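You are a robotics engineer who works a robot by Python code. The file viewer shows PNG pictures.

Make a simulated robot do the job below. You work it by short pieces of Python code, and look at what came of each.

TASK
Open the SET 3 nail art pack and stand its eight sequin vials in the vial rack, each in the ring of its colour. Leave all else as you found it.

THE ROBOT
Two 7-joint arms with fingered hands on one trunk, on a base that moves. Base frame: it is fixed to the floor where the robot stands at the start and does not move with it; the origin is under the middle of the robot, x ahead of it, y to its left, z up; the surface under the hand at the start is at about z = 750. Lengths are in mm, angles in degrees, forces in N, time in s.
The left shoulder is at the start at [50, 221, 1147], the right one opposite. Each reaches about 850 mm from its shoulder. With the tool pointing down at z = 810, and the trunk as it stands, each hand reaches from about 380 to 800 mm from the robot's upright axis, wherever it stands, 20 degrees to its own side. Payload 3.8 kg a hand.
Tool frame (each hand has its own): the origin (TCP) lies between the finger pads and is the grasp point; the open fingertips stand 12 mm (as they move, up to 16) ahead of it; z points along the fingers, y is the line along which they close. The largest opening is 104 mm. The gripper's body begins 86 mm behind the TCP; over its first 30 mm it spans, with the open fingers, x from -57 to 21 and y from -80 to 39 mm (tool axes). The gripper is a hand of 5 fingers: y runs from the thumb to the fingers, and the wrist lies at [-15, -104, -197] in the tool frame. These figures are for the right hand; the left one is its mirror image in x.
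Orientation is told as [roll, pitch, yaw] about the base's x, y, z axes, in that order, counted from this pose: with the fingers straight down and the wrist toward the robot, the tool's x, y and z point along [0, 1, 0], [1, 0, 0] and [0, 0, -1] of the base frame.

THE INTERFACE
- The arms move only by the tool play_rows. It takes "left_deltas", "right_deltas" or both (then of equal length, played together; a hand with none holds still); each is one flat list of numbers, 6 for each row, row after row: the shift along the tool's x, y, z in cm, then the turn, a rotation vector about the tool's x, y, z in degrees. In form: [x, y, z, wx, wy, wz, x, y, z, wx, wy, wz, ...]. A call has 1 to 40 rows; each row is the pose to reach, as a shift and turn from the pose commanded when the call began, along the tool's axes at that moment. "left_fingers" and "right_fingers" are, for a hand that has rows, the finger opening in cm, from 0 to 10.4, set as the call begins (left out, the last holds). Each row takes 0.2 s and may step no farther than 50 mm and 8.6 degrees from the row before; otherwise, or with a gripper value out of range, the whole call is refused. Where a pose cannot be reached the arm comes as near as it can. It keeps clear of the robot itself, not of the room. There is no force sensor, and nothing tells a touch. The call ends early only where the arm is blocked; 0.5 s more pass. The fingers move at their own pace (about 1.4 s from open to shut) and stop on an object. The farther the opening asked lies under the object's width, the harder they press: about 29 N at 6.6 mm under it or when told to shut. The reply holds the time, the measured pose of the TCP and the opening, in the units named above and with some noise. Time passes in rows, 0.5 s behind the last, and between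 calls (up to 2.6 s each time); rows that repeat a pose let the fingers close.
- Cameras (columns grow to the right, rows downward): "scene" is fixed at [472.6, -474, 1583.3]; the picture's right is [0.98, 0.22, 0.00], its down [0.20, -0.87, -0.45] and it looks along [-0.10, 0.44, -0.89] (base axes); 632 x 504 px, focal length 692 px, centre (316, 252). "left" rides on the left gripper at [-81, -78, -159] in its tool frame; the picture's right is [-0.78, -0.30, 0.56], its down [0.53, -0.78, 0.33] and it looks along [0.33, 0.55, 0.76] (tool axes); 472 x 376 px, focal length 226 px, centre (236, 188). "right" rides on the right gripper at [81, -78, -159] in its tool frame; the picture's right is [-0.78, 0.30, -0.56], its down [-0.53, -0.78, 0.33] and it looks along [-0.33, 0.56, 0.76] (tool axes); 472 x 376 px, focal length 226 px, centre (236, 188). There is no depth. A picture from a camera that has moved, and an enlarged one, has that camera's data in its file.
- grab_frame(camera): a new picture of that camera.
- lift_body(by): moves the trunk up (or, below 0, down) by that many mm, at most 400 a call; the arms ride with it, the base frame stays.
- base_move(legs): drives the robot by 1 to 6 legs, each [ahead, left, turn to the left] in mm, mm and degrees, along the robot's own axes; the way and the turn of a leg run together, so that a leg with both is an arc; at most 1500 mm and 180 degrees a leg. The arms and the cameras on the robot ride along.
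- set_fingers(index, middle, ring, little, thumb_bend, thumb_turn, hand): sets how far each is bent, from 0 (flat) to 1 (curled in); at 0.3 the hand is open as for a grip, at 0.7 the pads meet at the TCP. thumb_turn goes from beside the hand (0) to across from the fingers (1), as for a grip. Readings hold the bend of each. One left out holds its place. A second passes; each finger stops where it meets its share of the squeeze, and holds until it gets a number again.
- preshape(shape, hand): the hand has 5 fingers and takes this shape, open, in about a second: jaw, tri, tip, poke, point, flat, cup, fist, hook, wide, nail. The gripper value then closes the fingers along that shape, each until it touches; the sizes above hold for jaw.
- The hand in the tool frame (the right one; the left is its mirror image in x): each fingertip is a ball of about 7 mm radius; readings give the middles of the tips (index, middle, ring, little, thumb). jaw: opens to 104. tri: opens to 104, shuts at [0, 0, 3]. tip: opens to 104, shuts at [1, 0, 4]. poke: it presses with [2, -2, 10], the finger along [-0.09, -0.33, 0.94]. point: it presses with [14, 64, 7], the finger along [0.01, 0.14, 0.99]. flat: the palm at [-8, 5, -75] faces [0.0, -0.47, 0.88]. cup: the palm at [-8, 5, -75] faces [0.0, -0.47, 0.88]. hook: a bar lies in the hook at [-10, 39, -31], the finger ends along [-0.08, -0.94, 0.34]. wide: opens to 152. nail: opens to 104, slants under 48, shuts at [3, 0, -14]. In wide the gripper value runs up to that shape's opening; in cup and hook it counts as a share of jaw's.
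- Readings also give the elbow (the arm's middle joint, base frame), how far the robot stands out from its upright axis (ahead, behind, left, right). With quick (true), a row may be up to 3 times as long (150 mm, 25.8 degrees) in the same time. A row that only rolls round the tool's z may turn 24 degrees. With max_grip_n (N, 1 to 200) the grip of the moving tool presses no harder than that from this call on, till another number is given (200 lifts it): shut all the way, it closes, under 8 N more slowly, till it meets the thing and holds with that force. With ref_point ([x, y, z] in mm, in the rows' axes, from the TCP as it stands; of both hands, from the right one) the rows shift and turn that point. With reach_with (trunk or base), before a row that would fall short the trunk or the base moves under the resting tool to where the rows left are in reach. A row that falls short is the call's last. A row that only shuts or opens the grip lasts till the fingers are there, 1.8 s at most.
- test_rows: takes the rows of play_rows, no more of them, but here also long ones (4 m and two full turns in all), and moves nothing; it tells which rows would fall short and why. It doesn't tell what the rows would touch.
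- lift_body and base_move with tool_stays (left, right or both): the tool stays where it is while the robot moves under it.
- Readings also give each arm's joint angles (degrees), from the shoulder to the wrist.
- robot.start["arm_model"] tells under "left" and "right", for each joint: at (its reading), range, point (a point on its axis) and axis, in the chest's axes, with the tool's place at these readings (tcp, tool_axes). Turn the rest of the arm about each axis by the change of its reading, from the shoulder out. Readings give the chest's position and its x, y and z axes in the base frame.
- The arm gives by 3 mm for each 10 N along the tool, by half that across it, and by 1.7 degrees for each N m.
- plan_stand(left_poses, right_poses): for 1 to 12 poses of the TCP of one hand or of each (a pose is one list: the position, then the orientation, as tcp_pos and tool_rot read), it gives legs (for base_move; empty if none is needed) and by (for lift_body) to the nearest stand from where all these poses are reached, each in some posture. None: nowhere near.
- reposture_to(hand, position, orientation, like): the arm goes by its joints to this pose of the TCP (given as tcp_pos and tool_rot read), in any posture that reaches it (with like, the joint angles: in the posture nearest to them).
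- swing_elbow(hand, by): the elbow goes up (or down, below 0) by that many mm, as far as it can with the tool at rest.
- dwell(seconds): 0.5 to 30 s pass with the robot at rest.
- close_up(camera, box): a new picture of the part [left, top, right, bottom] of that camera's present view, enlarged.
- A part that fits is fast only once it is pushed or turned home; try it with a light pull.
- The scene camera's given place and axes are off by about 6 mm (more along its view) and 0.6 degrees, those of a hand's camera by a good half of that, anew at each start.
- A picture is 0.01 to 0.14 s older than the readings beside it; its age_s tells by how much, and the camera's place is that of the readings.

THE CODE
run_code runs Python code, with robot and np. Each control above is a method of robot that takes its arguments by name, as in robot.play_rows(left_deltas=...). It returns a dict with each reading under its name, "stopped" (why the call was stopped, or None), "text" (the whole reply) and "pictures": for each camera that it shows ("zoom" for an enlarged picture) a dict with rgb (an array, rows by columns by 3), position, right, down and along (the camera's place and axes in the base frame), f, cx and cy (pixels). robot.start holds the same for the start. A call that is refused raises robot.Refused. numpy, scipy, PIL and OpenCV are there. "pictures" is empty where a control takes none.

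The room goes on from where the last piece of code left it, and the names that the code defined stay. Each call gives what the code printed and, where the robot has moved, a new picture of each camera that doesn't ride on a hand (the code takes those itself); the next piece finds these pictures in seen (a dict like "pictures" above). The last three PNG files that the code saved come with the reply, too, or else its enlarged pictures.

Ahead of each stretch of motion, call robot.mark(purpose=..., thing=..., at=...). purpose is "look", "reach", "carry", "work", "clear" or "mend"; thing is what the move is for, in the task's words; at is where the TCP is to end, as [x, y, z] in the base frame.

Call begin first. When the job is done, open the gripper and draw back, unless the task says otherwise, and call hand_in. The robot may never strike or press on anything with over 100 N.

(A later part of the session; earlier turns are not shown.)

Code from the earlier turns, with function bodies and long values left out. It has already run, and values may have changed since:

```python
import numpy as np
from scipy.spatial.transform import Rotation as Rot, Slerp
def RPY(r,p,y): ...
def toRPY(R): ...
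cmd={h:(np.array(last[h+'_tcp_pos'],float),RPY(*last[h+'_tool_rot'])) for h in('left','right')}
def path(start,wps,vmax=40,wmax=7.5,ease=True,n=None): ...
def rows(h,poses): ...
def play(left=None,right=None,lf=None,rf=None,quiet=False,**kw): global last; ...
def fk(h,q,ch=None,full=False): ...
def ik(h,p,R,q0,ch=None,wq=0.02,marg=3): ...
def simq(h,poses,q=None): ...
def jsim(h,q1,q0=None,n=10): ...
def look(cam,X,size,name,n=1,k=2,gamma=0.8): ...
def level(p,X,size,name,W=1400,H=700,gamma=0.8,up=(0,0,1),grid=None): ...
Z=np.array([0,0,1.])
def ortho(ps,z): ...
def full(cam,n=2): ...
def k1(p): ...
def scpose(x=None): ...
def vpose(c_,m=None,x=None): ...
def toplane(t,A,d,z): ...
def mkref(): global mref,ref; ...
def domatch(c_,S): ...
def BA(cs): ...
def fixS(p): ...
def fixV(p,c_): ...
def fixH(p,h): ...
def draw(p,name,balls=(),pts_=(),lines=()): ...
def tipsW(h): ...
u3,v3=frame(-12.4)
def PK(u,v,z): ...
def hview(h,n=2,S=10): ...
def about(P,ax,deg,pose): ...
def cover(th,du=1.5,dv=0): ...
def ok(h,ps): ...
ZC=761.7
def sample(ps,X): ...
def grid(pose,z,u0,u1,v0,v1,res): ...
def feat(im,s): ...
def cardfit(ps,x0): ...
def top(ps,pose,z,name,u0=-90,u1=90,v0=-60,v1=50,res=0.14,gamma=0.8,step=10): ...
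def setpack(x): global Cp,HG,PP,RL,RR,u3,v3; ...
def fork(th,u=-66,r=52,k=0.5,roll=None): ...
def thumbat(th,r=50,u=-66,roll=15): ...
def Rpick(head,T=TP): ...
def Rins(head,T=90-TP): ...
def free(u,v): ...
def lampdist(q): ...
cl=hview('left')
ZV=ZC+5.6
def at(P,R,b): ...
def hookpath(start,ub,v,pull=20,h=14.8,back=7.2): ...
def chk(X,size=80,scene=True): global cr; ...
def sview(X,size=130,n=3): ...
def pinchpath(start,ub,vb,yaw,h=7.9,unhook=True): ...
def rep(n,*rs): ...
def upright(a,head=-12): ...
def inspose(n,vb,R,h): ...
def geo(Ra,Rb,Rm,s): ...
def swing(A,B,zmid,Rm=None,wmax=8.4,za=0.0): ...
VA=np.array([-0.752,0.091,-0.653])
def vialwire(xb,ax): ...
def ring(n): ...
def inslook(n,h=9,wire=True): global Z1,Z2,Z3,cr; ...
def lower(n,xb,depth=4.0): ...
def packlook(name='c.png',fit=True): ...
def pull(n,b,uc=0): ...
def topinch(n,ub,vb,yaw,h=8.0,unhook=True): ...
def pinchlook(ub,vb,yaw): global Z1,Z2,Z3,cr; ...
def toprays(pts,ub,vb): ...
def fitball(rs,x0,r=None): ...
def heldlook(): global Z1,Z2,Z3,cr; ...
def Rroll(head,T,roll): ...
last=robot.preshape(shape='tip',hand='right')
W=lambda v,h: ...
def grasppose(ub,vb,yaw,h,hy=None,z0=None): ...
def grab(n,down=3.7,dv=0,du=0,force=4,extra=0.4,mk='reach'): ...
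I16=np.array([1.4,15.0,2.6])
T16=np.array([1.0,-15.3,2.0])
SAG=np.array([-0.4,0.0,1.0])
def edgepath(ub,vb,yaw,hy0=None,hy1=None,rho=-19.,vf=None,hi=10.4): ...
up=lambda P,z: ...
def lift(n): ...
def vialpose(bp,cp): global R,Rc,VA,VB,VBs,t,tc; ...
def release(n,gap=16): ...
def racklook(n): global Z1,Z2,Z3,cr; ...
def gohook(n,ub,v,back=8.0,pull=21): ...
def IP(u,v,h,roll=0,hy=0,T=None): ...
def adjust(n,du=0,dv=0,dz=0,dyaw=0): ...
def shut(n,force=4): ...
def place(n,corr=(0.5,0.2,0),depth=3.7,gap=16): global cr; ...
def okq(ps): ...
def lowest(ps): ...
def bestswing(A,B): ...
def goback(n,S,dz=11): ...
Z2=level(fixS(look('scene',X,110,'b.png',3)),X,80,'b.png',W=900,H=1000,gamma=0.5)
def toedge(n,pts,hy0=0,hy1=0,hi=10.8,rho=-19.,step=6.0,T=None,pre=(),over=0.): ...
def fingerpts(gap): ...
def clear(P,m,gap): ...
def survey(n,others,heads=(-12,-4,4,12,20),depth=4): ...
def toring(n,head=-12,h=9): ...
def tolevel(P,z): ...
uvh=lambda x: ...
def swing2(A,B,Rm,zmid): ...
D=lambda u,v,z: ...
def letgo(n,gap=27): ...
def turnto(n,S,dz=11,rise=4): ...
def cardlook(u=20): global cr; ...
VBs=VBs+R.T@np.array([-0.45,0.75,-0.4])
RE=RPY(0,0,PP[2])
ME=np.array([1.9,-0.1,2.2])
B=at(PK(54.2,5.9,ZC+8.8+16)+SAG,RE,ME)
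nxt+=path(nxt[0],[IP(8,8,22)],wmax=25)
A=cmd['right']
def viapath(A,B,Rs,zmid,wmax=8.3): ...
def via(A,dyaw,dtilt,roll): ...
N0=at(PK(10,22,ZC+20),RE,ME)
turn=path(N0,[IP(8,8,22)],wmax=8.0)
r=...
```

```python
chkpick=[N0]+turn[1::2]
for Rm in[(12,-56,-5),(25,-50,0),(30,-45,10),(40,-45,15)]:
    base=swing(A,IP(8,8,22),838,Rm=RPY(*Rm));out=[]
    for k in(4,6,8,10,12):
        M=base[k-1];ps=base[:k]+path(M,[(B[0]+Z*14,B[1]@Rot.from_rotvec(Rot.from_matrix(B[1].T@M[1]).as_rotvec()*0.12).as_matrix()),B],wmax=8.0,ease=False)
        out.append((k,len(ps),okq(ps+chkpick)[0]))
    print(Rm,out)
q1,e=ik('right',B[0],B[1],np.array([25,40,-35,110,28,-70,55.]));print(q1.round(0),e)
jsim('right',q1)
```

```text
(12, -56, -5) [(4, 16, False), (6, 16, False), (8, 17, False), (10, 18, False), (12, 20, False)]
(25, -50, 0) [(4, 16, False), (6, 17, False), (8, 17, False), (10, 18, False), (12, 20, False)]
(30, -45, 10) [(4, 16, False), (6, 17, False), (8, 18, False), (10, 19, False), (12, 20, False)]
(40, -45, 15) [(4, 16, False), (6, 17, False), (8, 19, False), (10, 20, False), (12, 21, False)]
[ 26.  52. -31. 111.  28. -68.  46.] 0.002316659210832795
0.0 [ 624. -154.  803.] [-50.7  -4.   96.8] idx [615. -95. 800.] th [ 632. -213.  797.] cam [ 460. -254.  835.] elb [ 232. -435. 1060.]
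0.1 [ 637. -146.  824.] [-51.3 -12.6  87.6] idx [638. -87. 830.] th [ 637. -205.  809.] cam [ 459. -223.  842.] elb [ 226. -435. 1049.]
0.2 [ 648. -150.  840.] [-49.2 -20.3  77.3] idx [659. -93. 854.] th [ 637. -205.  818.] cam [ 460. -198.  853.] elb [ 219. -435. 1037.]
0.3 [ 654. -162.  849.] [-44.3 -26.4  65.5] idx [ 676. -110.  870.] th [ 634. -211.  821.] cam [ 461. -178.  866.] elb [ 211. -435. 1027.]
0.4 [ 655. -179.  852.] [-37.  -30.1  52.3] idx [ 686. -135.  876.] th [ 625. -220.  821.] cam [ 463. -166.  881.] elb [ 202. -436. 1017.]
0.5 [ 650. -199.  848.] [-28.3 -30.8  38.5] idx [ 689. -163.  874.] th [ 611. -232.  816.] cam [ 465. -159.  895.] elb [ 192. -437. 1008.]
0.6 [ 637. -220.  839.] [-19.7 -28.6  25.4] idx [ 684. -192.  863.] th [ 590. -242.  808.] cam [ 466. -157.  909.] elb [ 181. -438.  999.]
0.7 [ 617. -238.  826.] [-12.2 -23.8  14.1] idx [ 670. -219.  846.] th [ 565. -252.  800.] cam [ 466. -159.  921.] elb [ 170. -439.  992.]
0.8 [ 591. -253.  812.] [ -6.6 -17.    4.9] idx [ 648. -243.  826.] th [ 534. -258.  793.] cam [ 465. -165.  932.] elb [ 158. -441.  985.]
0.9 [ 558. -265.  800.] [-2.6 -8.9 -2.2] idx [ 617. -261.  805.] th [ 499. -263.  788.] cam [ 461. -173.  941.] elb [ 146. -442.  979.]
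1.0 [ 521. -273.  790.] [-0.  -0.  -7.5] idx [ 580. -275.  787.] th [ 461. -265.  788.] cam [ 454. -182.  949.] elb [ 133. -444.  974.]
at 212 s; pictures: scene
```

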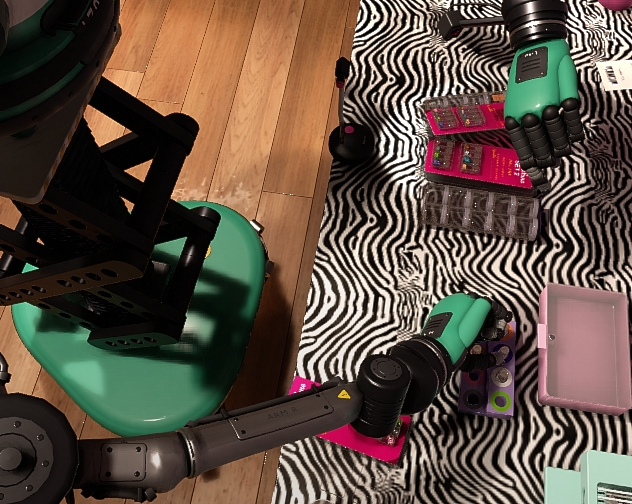

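```python
print(okq(swing(A,B,835,Rm=RPY(-22,-43,45))+path(B,[(B[0],RPY(0,0,120))],wmax=24))[0])
B=at(PK(54.2,5.9,ZC+8.8+24)+SAG,RE,ME)
for seed in([15,35,-20,110,20,-70,50.],[10,25,-10,110,15,-70,45.],[25,35,-35,110,20,-70,60.]):
    q1,e=ik('right',B[0],B[1],np.array(seed));print(q1.round(0),round(e,2),fk('right',q1,None,True)[2][3].round(0))
q1,e=ik('right',B[0],B[1],np.array([10,25,-10,110,15,-70,45.]))
q0=np.array(last['right_joint angles']);pp=[fk('right',q0+(q1-q0)*s,None,True)[:2] for s in np.linspace(0,1,21)]
for (p,R) in pp[::2]: print(p.round(0),np.round(toRPY(R)),(p+R@I16).round(0),(p+R@T16).round(0),'cam',(p+R@np.array([81,-78,-159])).round(0))
print(lowest(pp))
simq('right',[N0]+turn[2::3],q1)
```

```text
True
[ 20.  43. -20. 111.  24. -74.  38.] 0.0 [ 123. -415.  939.]
[ 17.  35. -12. 111.  20. -77.  30.] 0.0 [ 116. -383.  911.]
[ 26.  52. -29. 111.  28. -70.  46.] 0.0 [ 133. -442.  973.]
[ 624. -154.  803.] [-51.  -4.  97.] [ 623. -139.  801.] [ 626. -169.  800.] cam [ 460. -254.  835.]
[ 642. -129.  833.] [-54. -13.  89.] [ 643. -113.  834.] [ 643. -143.  828.] cam [ 465. -209.  843.]
[ 656. -119.  859.] [-54. -21.  80.] [ 660. -105.  862.] [ 655. -133.  852.] cam [ 469. -171.  857.]
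[ 666. -124.  877.] [-50. -28.  69.] [ 672. -111.  882.] [ 662. -136.  868.] cam [ 472. -144.  874.]
[ 670. -139.  885.] [-44. -33.  56.] [ 678. -127.  891.] [ 664. -149.  875.] cam [ 475. -126.  893.]
[ 666. -160.  884.] [-34. -34.  41.] [ 677. -151.  890.] [ 658. -168.  873.] cam [ 478. -118.  910.]
[ 654. -185.  873.] [-24. -32.  27.] [ 667. -179.  879.] [ 644. -191.  863.] cam [ 479. -118.  926.]
[ 633. -211.  856.] [-16. -27.  14.] [ 647. -206.  861.] [ 621. -214.  847.] cam [ 478. -127.  938.]
[ 604. -234.  836.] [ -9. -19.   5.] [ 619. -232.  838.] [ 590. -235.  829.] cam [ 474. -141.  947.]
[ 566. -255.  816.] [ -4. -10.  -2.] [ 581. -255.  816.] [ 551. -254.  811.] cam [ 466. -160.  953.]
[ 521. -273.  798.] [ 0. -0. -8.] [ 536. -273.  795.] [ 506. -270.  796.] cam [ 454. -182.  957.]
{'wrist': 883, 'cam': 813, 'thumbbase': 828, 'thumbIP': 802, 'little': 836, 'ring': 821, 'palm': 878, 'ti': 786, 'th': 786}
[ 479. -251.  784.] [  9.  35. -13. 119.  15. -77.  34.] 0.0 elb [  82. -383.  904.] wr [ 374. -252.  981.]
[ 478. -250.  784.] [  4.  28. -11. 122.   1. -77.  50.] 0.0 elb [  58. -353.  885.] wr [ 353. -234.  969.]
[ 477. -250.  785.] [ -0.  19. -11. 123. -17. -78.  68.] 0.0 elb [  39. -310.  868.] wr [ 339. -205.  955.]
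[ 476. -249.  785.] [ -1.  10. -13. 121. -34. -80.  88.] 0.0 elb [  32. -264.  858.] wr [ 336. -173.  942.]
[ 475. -248.  786.] [  0.   1. -15. 117. -47. -85. 107.] 0.0 elb [  38. -221.  854.] wr [ 347. -141.  934.]
at 212 s; pictures: scene
```

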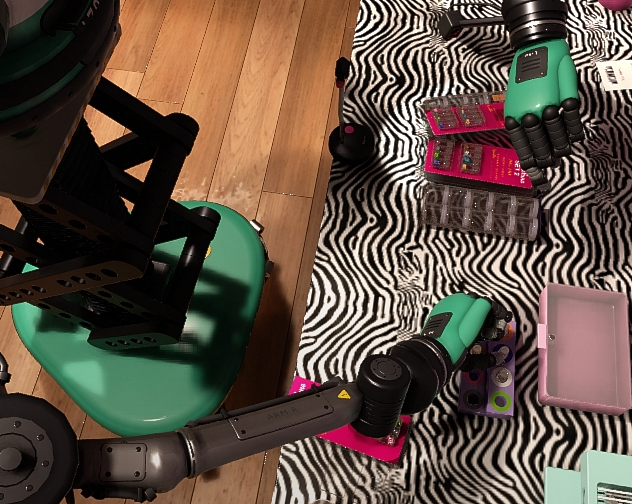

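```python
B=at(PK(54.2,5.9,ZC+8.8+16)+SAG,RE,ME)
ps=swing(A,B,835,Rm=RPY(-22,-43,45));assert ok('right',ps)
robot.mark(purpose='reach',thing='silver sequin vial',at=[float(x) for x in B[0]-Z*16])
play(right=ps,rf=32)
cr=hview('right');X=PK(54,6,ZV+8)
Z1=fixV(look('right',X,80,'a.png',3,gamma=0.5),cr)
Z3=level(fixV(look('left',X,110,'b.png',3),cl),X,80,'b.png',W=1000,H=750,gamma=0.5)
t,R=cr['tcp'];print('mid',uvh(t+R@ME))
for p,f in((Z1,'a.png'),(Z3,'b.png')): draw(p,f,[(t+R@np.array([1.4,22.9,2.8]),6.8),(t+R@np.array([2.3,-23.1,1.6]),7.4)],lines=vialwire(PK(65.6,5.8,ZV),-u3))
```

```text
t 216.0 stopped None
right [ 521.3 -272.1  788.6] [0.2, 0.2, -7.5] gap 31.1 err [ 0.5  0.7 -1.1] 0.3 q [31.0, 56.6, -37.6, 110.8, 30.4, -66.4, 50.6] elb [141.5, -453.5, 994.5]
right matches 69 med 0.02 seen TCP - cmd [ 0.2 -0.3 -1.2] rot [0.17 0.12 0.01]
mid [54.1  5.6 24.6]
at 216 s; pictures: scene, a.png, b.png
```

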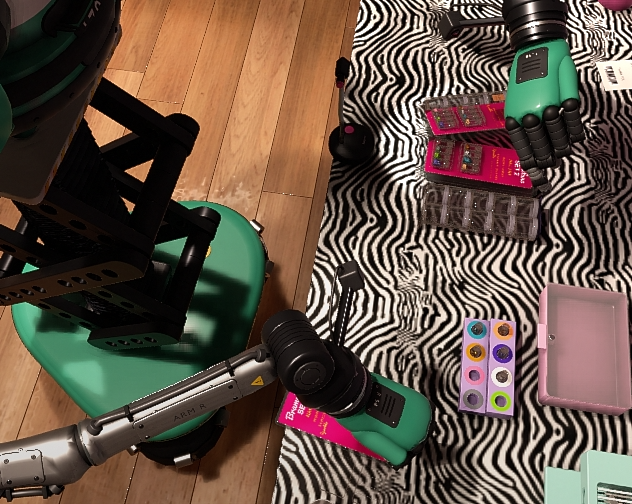

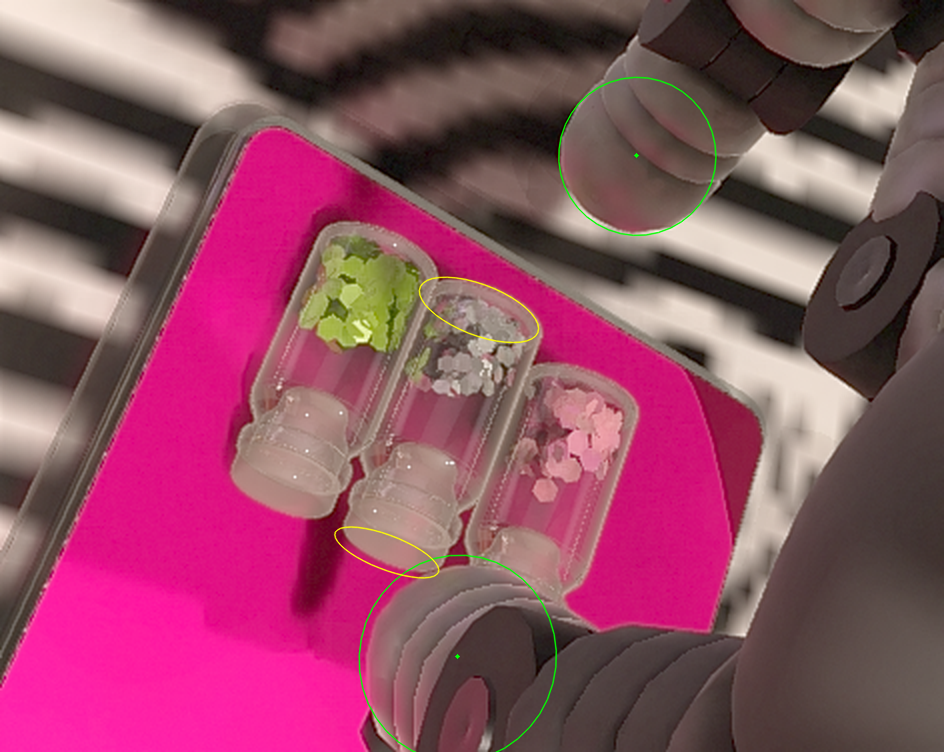

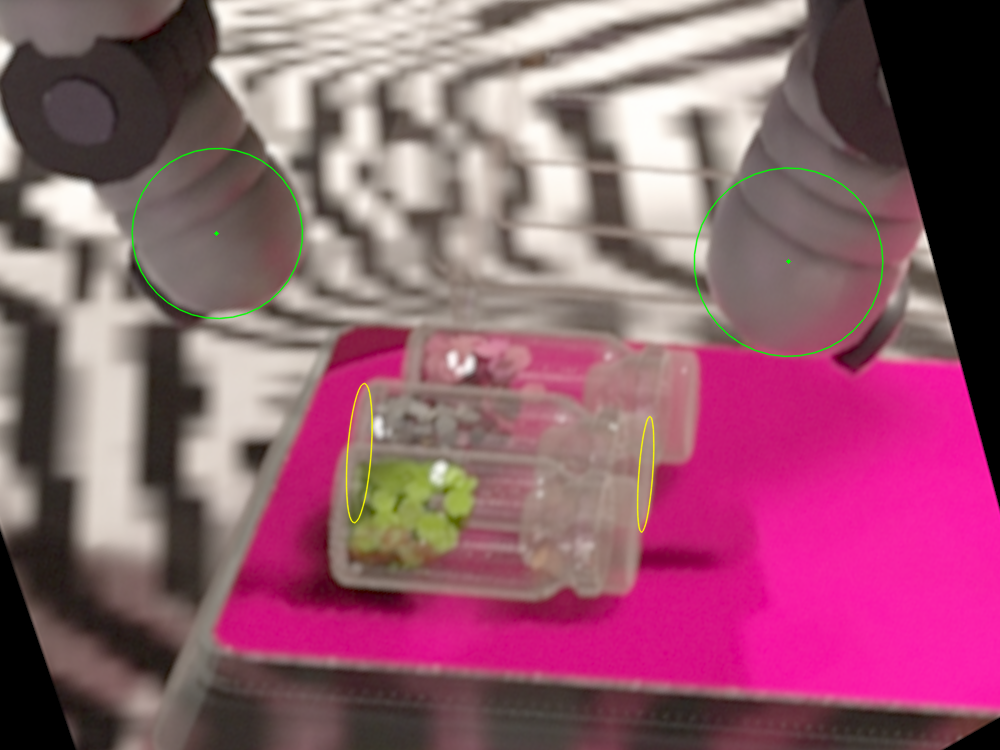

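```python
t0,R0=cmd['right'];t1=t0-u3*0.0-v3*0.1
ps=[(t1-Z*z,R0) for z in(5,12,16.5)]
assert ok('right',ps)
robot.mark(purpose='reach',thing='silver sequin vial',at=[float(x) for x in ps[-1][0]])
play(right=ps)
play(right=[cmd['right']]*2,rf=0,max_grip_n=4)
f=np.array(last['right_fingertips']);d=np.linalg.norm(f[0]-f[4]);print(f[0],f[4],d.round(1))
t0,R0=cmd['right'];D=lambda u,v,z:(t0+u3*(u-54)+v3*(v-5.5)+Z*z,R0)
if 31<d<37:
    robot.mark(purpose='carry',thing='silver sequin vial',at=[float(x) for x in D(10.5,23.3,0.3)[0]])
    play(right=[D(54,5.5,3),D(54,5.5,10),D(53,5.5,16)])
    f=np.array(last['right_fingertips']);print(np.linalg.norm(f[0]-f[4]).round(1))
cr=hview('right');t,R=cr['tcp'];X=t+R@np.array([1,0,10.])
Z1=fixV(look('right',X,75,'a.png',2,gamma=0.5),cr)
Z3=level(fixV(look('left',X,100,'b.png',2),cl),X,70,'b.png',W=1000,H=700,gamma=0.5)
```

```text
t 216.9 stopped None
right [ 520.8 -272.3  772.7] [0.2, 0.1, -7.4] gap 31.5 err [ 0.   0.6 -0.5] 0.2 q [30.0, 55.6, -38.3, 109.2, 28.6, -64.6, 50.8] elb [138.3, -451.7, 989.6]
t 218.1 stopped None
right [ 520.4 -272.5  773. ] [0.2, 0.2, -7.4] gap 21.0 err [-0.4  0.4 -0.2] 0.3 q [30.0, 55.7, -38.3, 109.2, 28.7, -64.6, 50.8] elb [138.3, -451.7, 989.6]
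[-0.4 22.6  5. ] [  0.1 -13.9   2.3] 36.6
t 219.0 stopped None
right [ 519.8 -271.6  789.1] [0.2, 0.1, -7.4] gap 20.5 err [ 0.   1.2 -0.1] 0.2 q [30.7, 56.5, -37.4, 111.1, 30.0, -66.5, 50.7] elb [140.0, -454.8, 992.3]
34.7
right matches 73 med 0.04 seen TCP - cmd [-0.1  0.3 -0.9] rot [0.06 0.05 0.09]
at 222 s; pictures: scene, a.png, b.png
```

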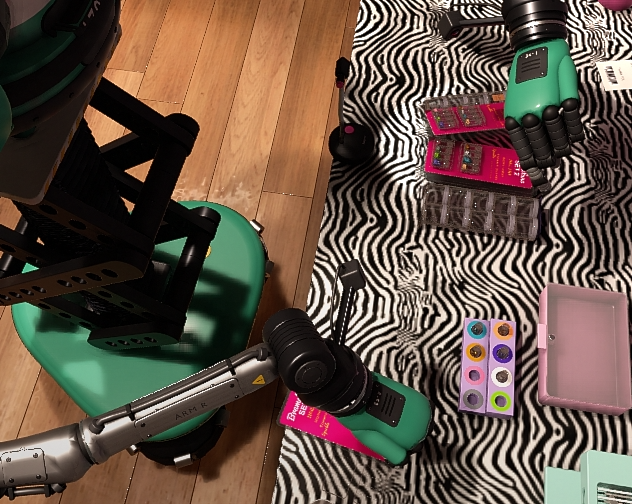

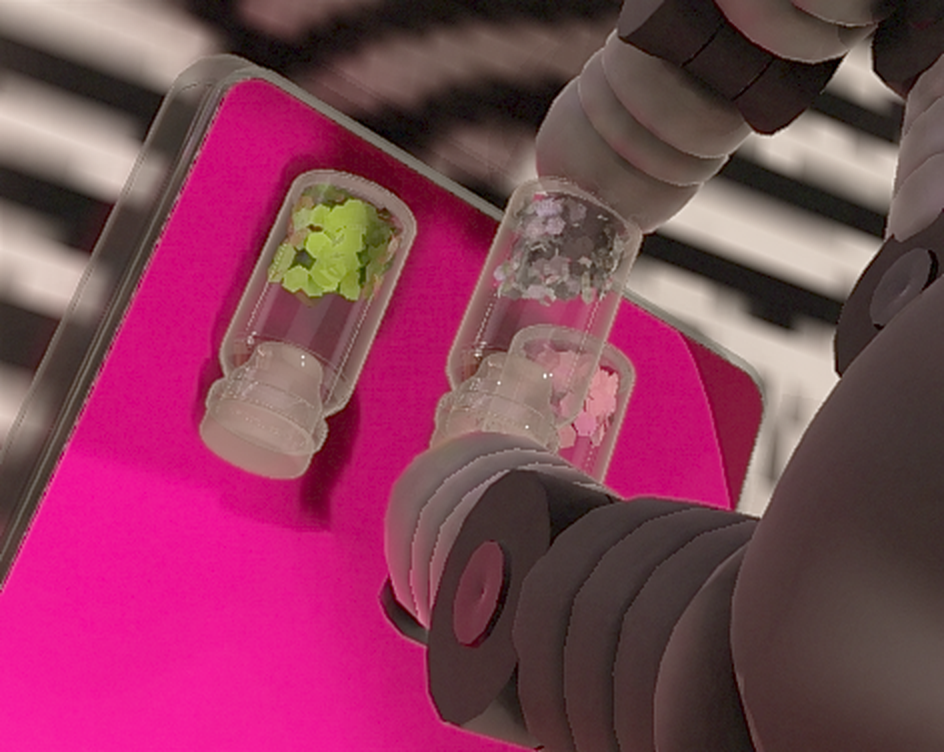

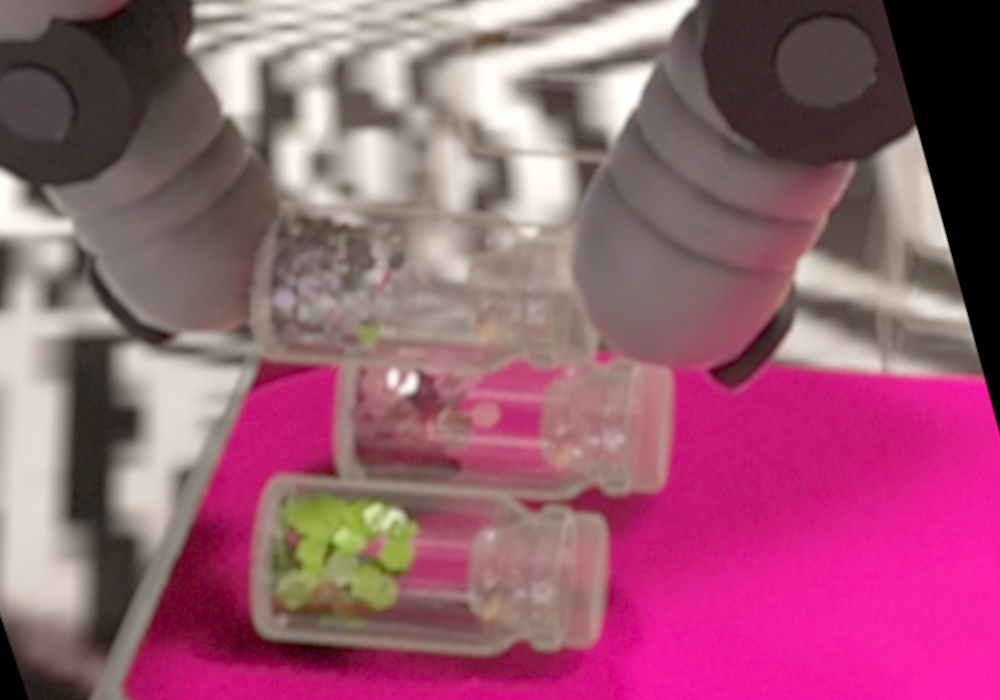

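```python
ps=[D(46,6.5,17.5),D(32,11,17),D(17,18.5,13),D(8.5,22.3,7),D(6.7,23,2.5),D(6.5,23,0.5)]
assert ok('right',ps)
robot.mark(purpose='carry',thing='silver sequin vial',at=[float(x) for x in ps[-1][0]])
play(right=ps)
letgo('silver',gap=35)
cr=hview('right');X=PK(10,23,ZV+4)
Z1=fixV(look('right',X,75,'a.png',2,gamma=0.5),cr)
Z3=level(fixV(look('left',X,100,'b.png',2),cl),X,70,'b.png',W=1000,H=700,gamma=0.5)
S=IP(7.8,8.5,11.0,-2,0);Bp=(S[0]+Z*11,S[1])
print(okq(path(cmd['right'],[Bp],wmax=8.0)))
```

```text
t 225.6 stopped None
right [ 475.  -249.6  774.6] [0.2, 0.1, -7.4] gap 19.7 err [-0.9 -0.2  0.9] 0.2 q [23.9, 58.9, -37.9, 119.3, 24.3, -67.5, 57.9] elb [119.7, -463.1, 993.1]
t 227.7 stopped None
right [ 475.1 -250.8  787.6] [0.1, 0.1, -7.4] gap 33.9 err [-0.8 -1.4  0.9] 0.2 q [24.6, 59.6, -37.0, 120.7, 25.8, -69.0, 57.6] elb [121.0, -461.7, 995.9]
right matches 130 med 0.02 seen TCP - cmd [-0.3 -1.  -0.9] rot [0.05 0.12 0.06]
(True, 'every row is in reach\nright fingertips at the last pose, as now bent (base frame): [[474.0, -272.0, 783.0], [439.0, -237.0, 818.0], [422.0, -232.0, 814.0], [409.0, -229.0')
at 228 s; pictures: scene, a.png, b.png
```

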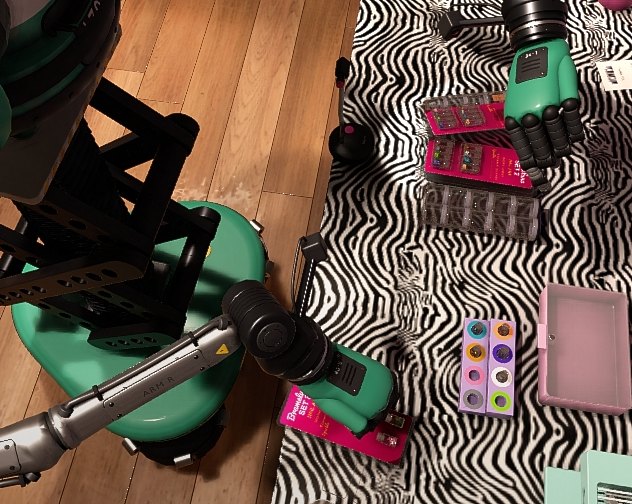

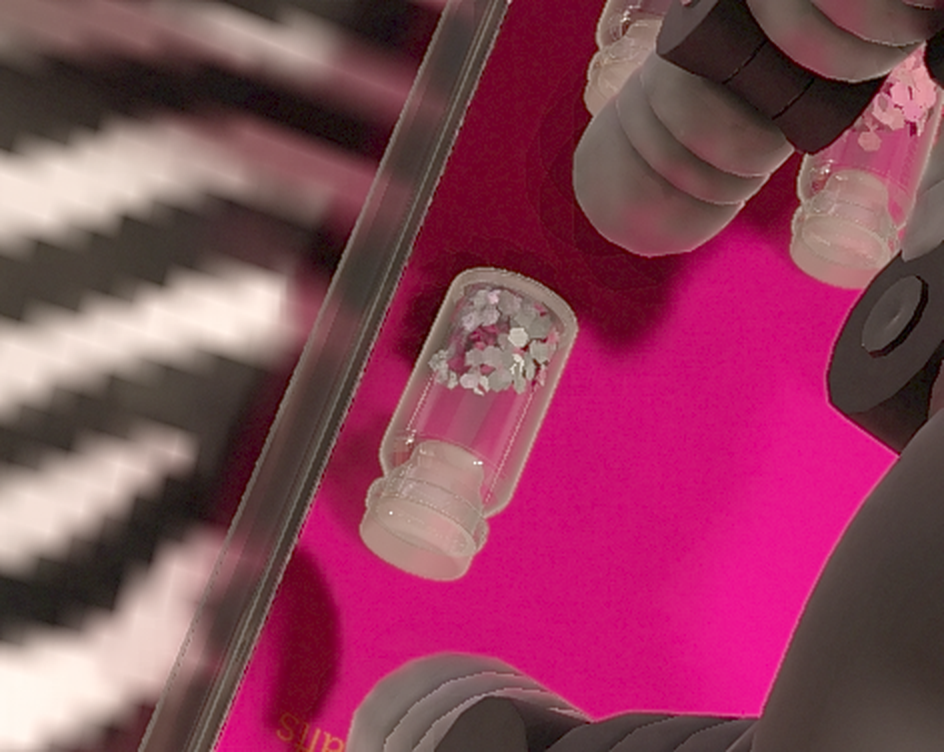

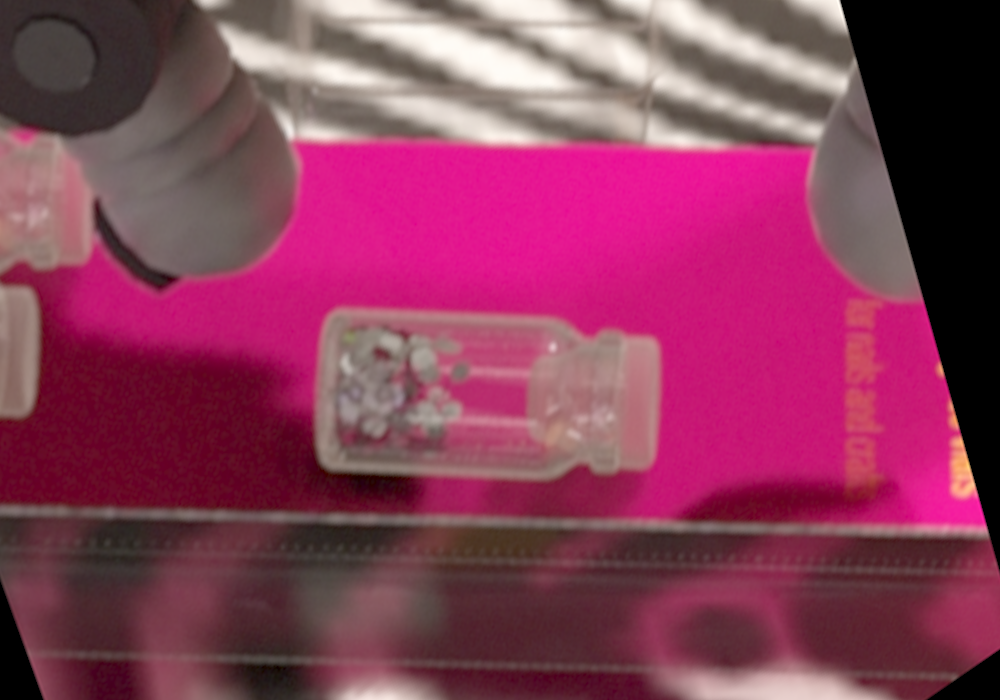

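```python
t,R=cr['tcp'];tc,Rc=cmd['right']
xb=rep('bottom',(Z1,519,300),(Z3,323,389));xc=rep('cap',(Z1,412,553),(Z3,654,403));print(uvh(xb),uvh(xc))
ub,vb=uvh(xb)[:2]
S=IP(ub-14.4,vb-14.3,11.0,-3,0)
S2=IP(ub-14.4,vb-14.3,22,-3,-8)
print('margin',okq(path(cmd['right'],[(S[0]+Z*11,S[1]),S2],wmax=8.0))[0])
turnto('silver',S);cardlook(25)
```

```text
bottom [ 492.2 -251.4  767.1] [0.2, 0.2] tool(seen) [ 1.2 16.6 18.7] tool(cmd) [ 0.1 16.4 19.6]
cap [ 469.  -247.4  767.2] [0.1, 0.1] tool(seen) [ 2.1 -7.  18.6] tool(cmd) [ 1.1 -7.1 19.5]
[22.8 21.5  5.4] [-0.7 22.4  5.5]
margin True
13 {'wrist': 877, 'cam': 924, 'thumbbase': 825, 'thumbIP': 787, 'little': 784, 'ring': 784, 'palm': 822, 'ti': 775, 'th': 774}
t 230.8 stopped None
right [ 475.4 -247.9  785.1] [38.2, -3.0, -97.4] gap 15.7 err [ 0.5  0.5 -0. ] 0.2 q [14.2, 24.2, -34.7, 113.3, -31.2, -106.0, 135.9] elb [103.3, -325.1, 878.1]
right matches 48 med 0.02 seen TCP - cmd [ 0.6 -0.  -1.8] rot [ 0.22 -0.19  0.08]
index [ 8.6  7.2 21.2] thumb [ 7.9 37.5 20. ]
at 231 s; pictures: scene, c.png
```

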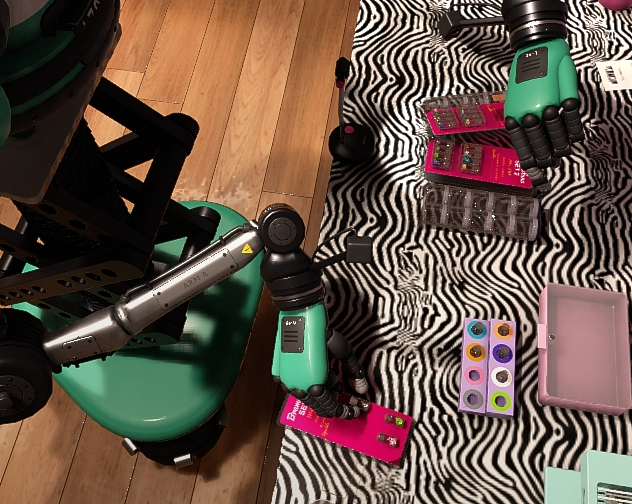

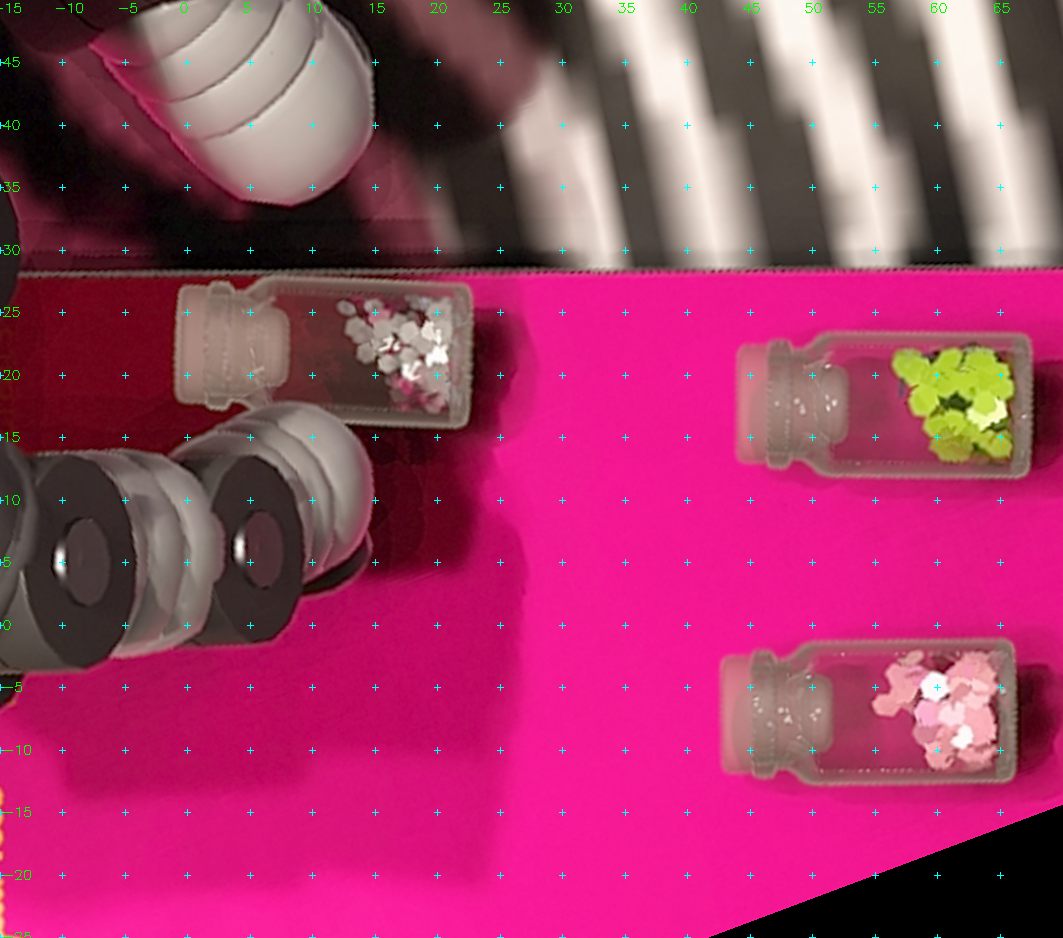

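```python
toedge('silver',[(8.6,7.4),9.0],hy0=-1,hy1=-2.5,pre=[IP(8.5,7.3,16.5,-3,-0.5),IP(8.6,7.4,12.2,-3,-1)],over=-0.3)
pinchlook(22,30,0)
```

```text
t 232.5 stopped None
right [ 477.  -240.8  771.4] [37.8, -19.0, -99.8] gap 15.7 err [-0.2  0.   1.6] 0.2 q [15.2, 13.8, -37.3, 99.9, -52.0, -107.6, 129.2] elb [113.1, -272.3, 864.5]
right matches 45 med 0.01 seen TCP - cmd [ 0.5  0.3 -0.4] rot [0.04 0.1  0.08]
index [ 8.5 14.8  9.4] thumb [ 8.8 45.4 -0.4] apart 32.1 gap 15.7
at 232 s; pictures: scene, b.png, c.png, a.png
```

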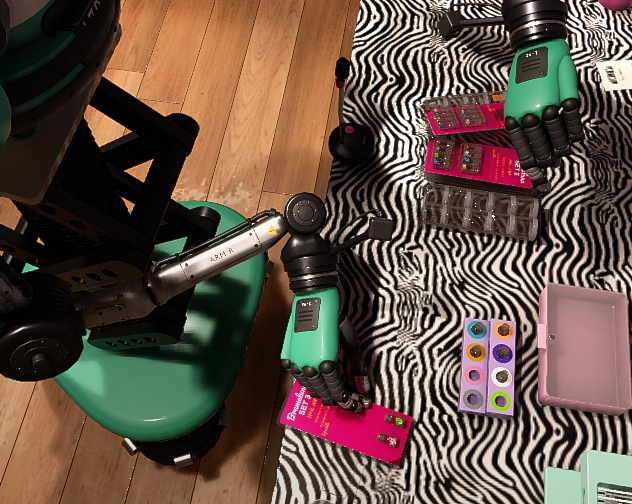

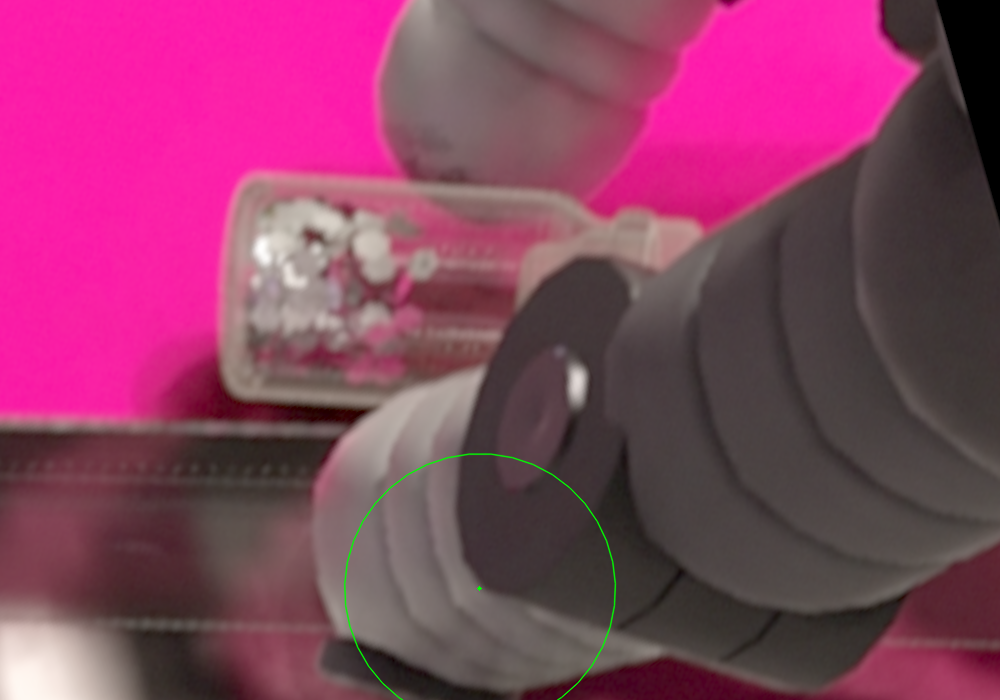

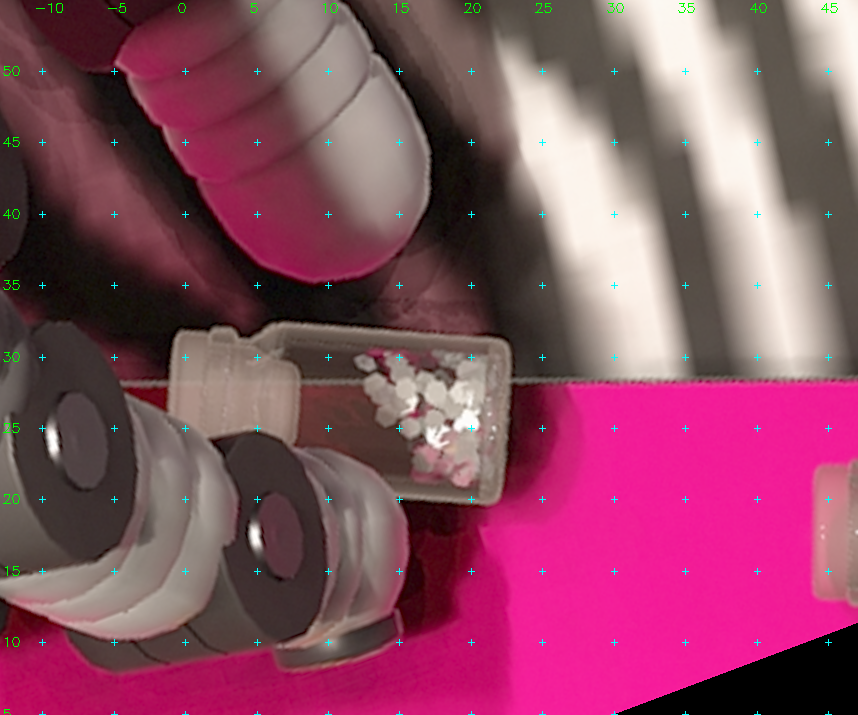

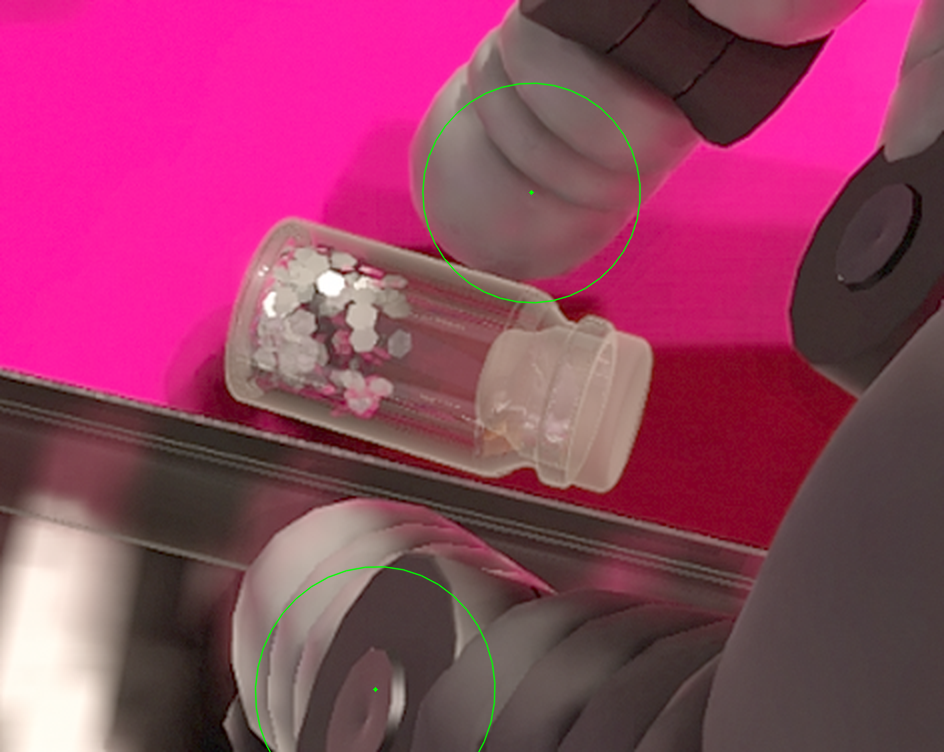

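```python
adjust('silver',dv=0.9,dz=-1.3,dyaw=-1)
d=shut('silver')
if 20<d<26: lift('silver')
else: pinchlook(22,30,0)
```

```text
t 233.0 stopped None
right [ 476.4 -240.5  769.1] [37.9, -19.1, -100.8] gap 15.7 err [-0.9 -0.6  0.6] 0.2 q [15.6, 13.0, -37.2, 98.8, -52.3, -108.2, 129.7] elb [114.7, -268.2, 860.2]
t 234.1 stopped None
right [ 476.2 -240.8  769.1] [37.9, -19.1, -100.8] gap 3.8 err [-1.1 -0.9  0.6] 0.2 q [15.6, 13.1, -37.2, 98.9, -52.3, -108.2, 129.7] elb [114.0, -269.6, 861.3]
[ 0.9 10.5  5.3] [ -1.3 -10.3   2.9] 21.1 [0.65, 0.95, 0.98, 0.99, 0.68, 1.0]
t 235.5 stopped None
right [ 477.4 -237.5  794.1] [37.8, -19.1, -100.8] gap 6.2 err [-0.2  0.4 -0.4] 0.2 q [16.4, 13.1, -37.0, 102.6, -53.0, -110.5, 125.9] elb [114.5, -271.4, 863.7]
[ 1.1 10.4  3.3] [ -0.7 -11.2   3.4] 21.7 [0.66, 0.98, 1.0, 1.0, 0.67, 1.0]
right matches 63 med 0.02 seen TCP - cmd [-0.3  0.4 -1.9] rot [0.07 0.26 0.12]
at 235 s; pictures: scene, a.png, b.png, c.png
```

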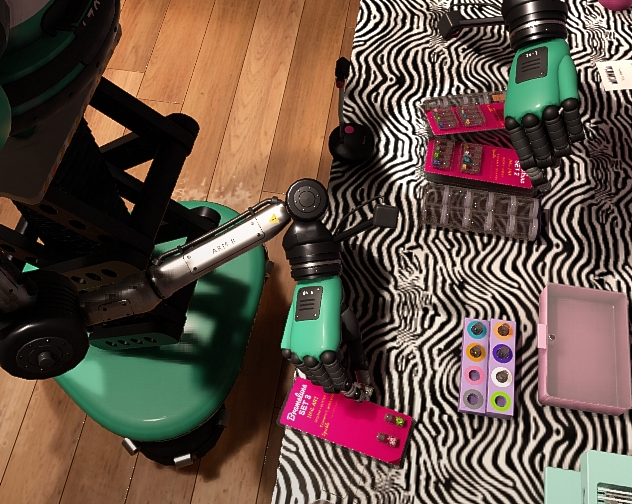

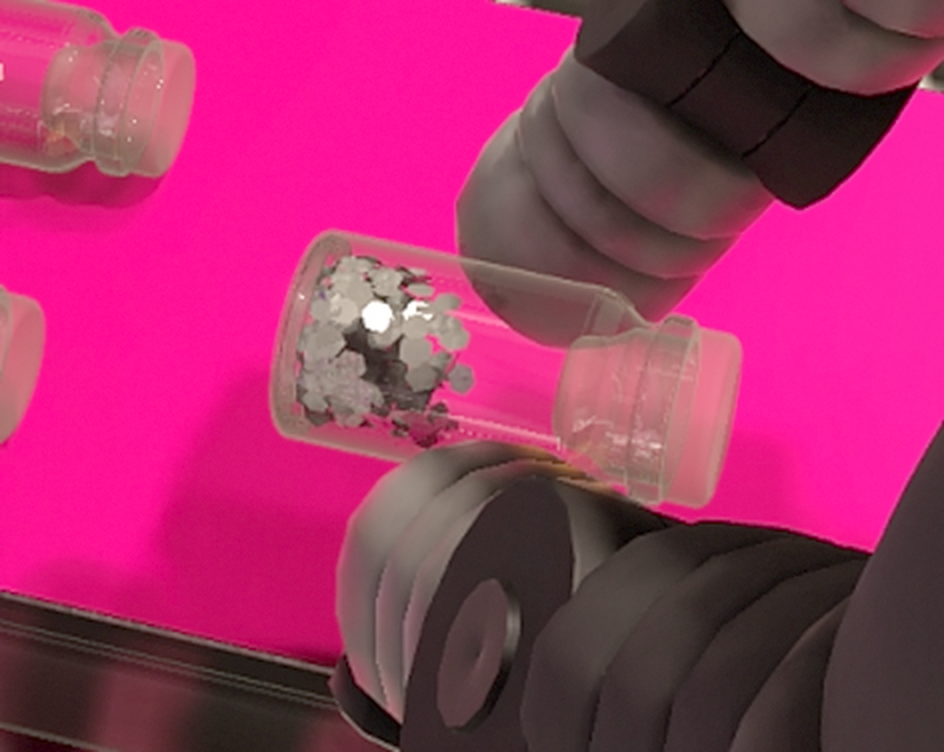

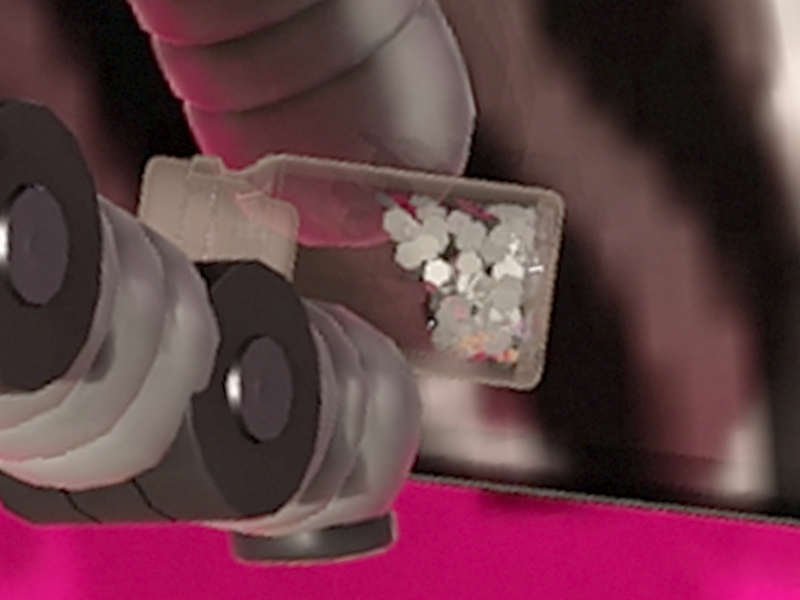

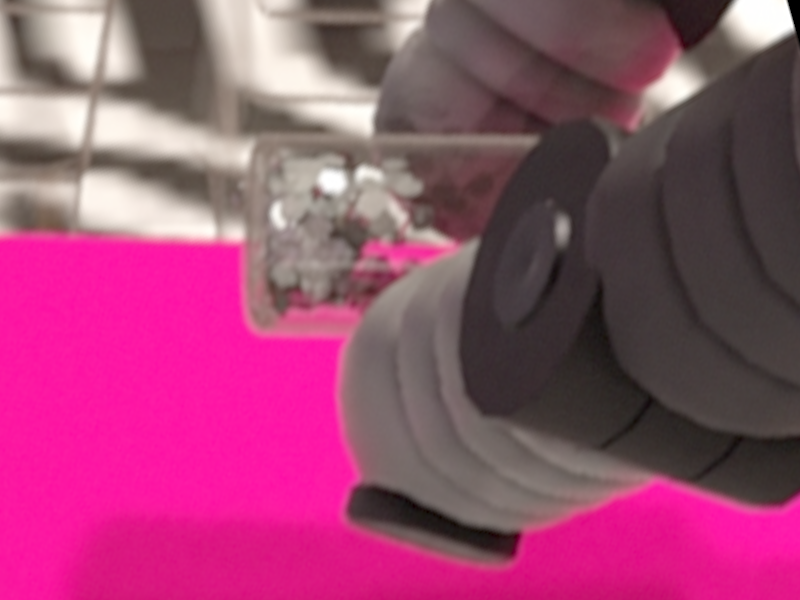

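```python
vialpose([(Z1,302,333),(Z2,552,291),(Z3,252,236)],[(Z1,716,420),(Z2,136,238),(Z3,664,236)])
P=inspose('silver',VBs,upright(VA,-8),-3.5);print({m:float(clear(P,m,16)) for m in('gold','white')})
toring('silver',head=-8)
```

```text
bottom [ 492.3 -239.9  792.5] [0.2, 0.2, 0.2] tool(seen) [12.1 -0.5  9.3] tool(cmd) [10.7 -1.5 10.4]
cap [ 469.4 -237.   793.1] [0.3, 0.2, 0.1] tool(seen) [-6.1  1.1 -4.8] tool(cmd) [-7.4  0.2 -3.8]
len 23.1
VA [-0.786  0.067 -0.614] VBs [12.1 -0.5  9.3]
GD 12.6 pinch - axis [-1.2 -0.9  1.4]
{'gold': 20.2, 'white': 15.8}
(0, -42, -10) 23 {'wrist': 854, 'cam': 796, 'thumbbase': 814, 'thumbIP': 789, 'little': 807, 'ring': 807, 'palm': 835, 'ti': 779, 'th': 778}
t 240.6 stopped None
right [ 611.4 -213.6  789.7] [-52.0, -3.7, 82.1] gap 6.2 err [ 0.9 -0.9 -0.4] 0.2 q [73.3, 60.2, -96.6, 93.6, -16.3, -0.6, 29.3] elb [205.4, -458.9, 1072.2]
[ 1.1 10.4  3.3] [ -0.7 -11.2   3.4] 21.7
right matches 114 med 0.01 seen TCP - cmd [ 1.6 -1.5  0.5] rot [-0.16  0.01  0.1 ]
predicted bottom - hole [-0.7 -1.1  9.8] axis [0.    0.003 1.   ]
at 241 s; pictures: scene, a.png, b.png, c.png
```

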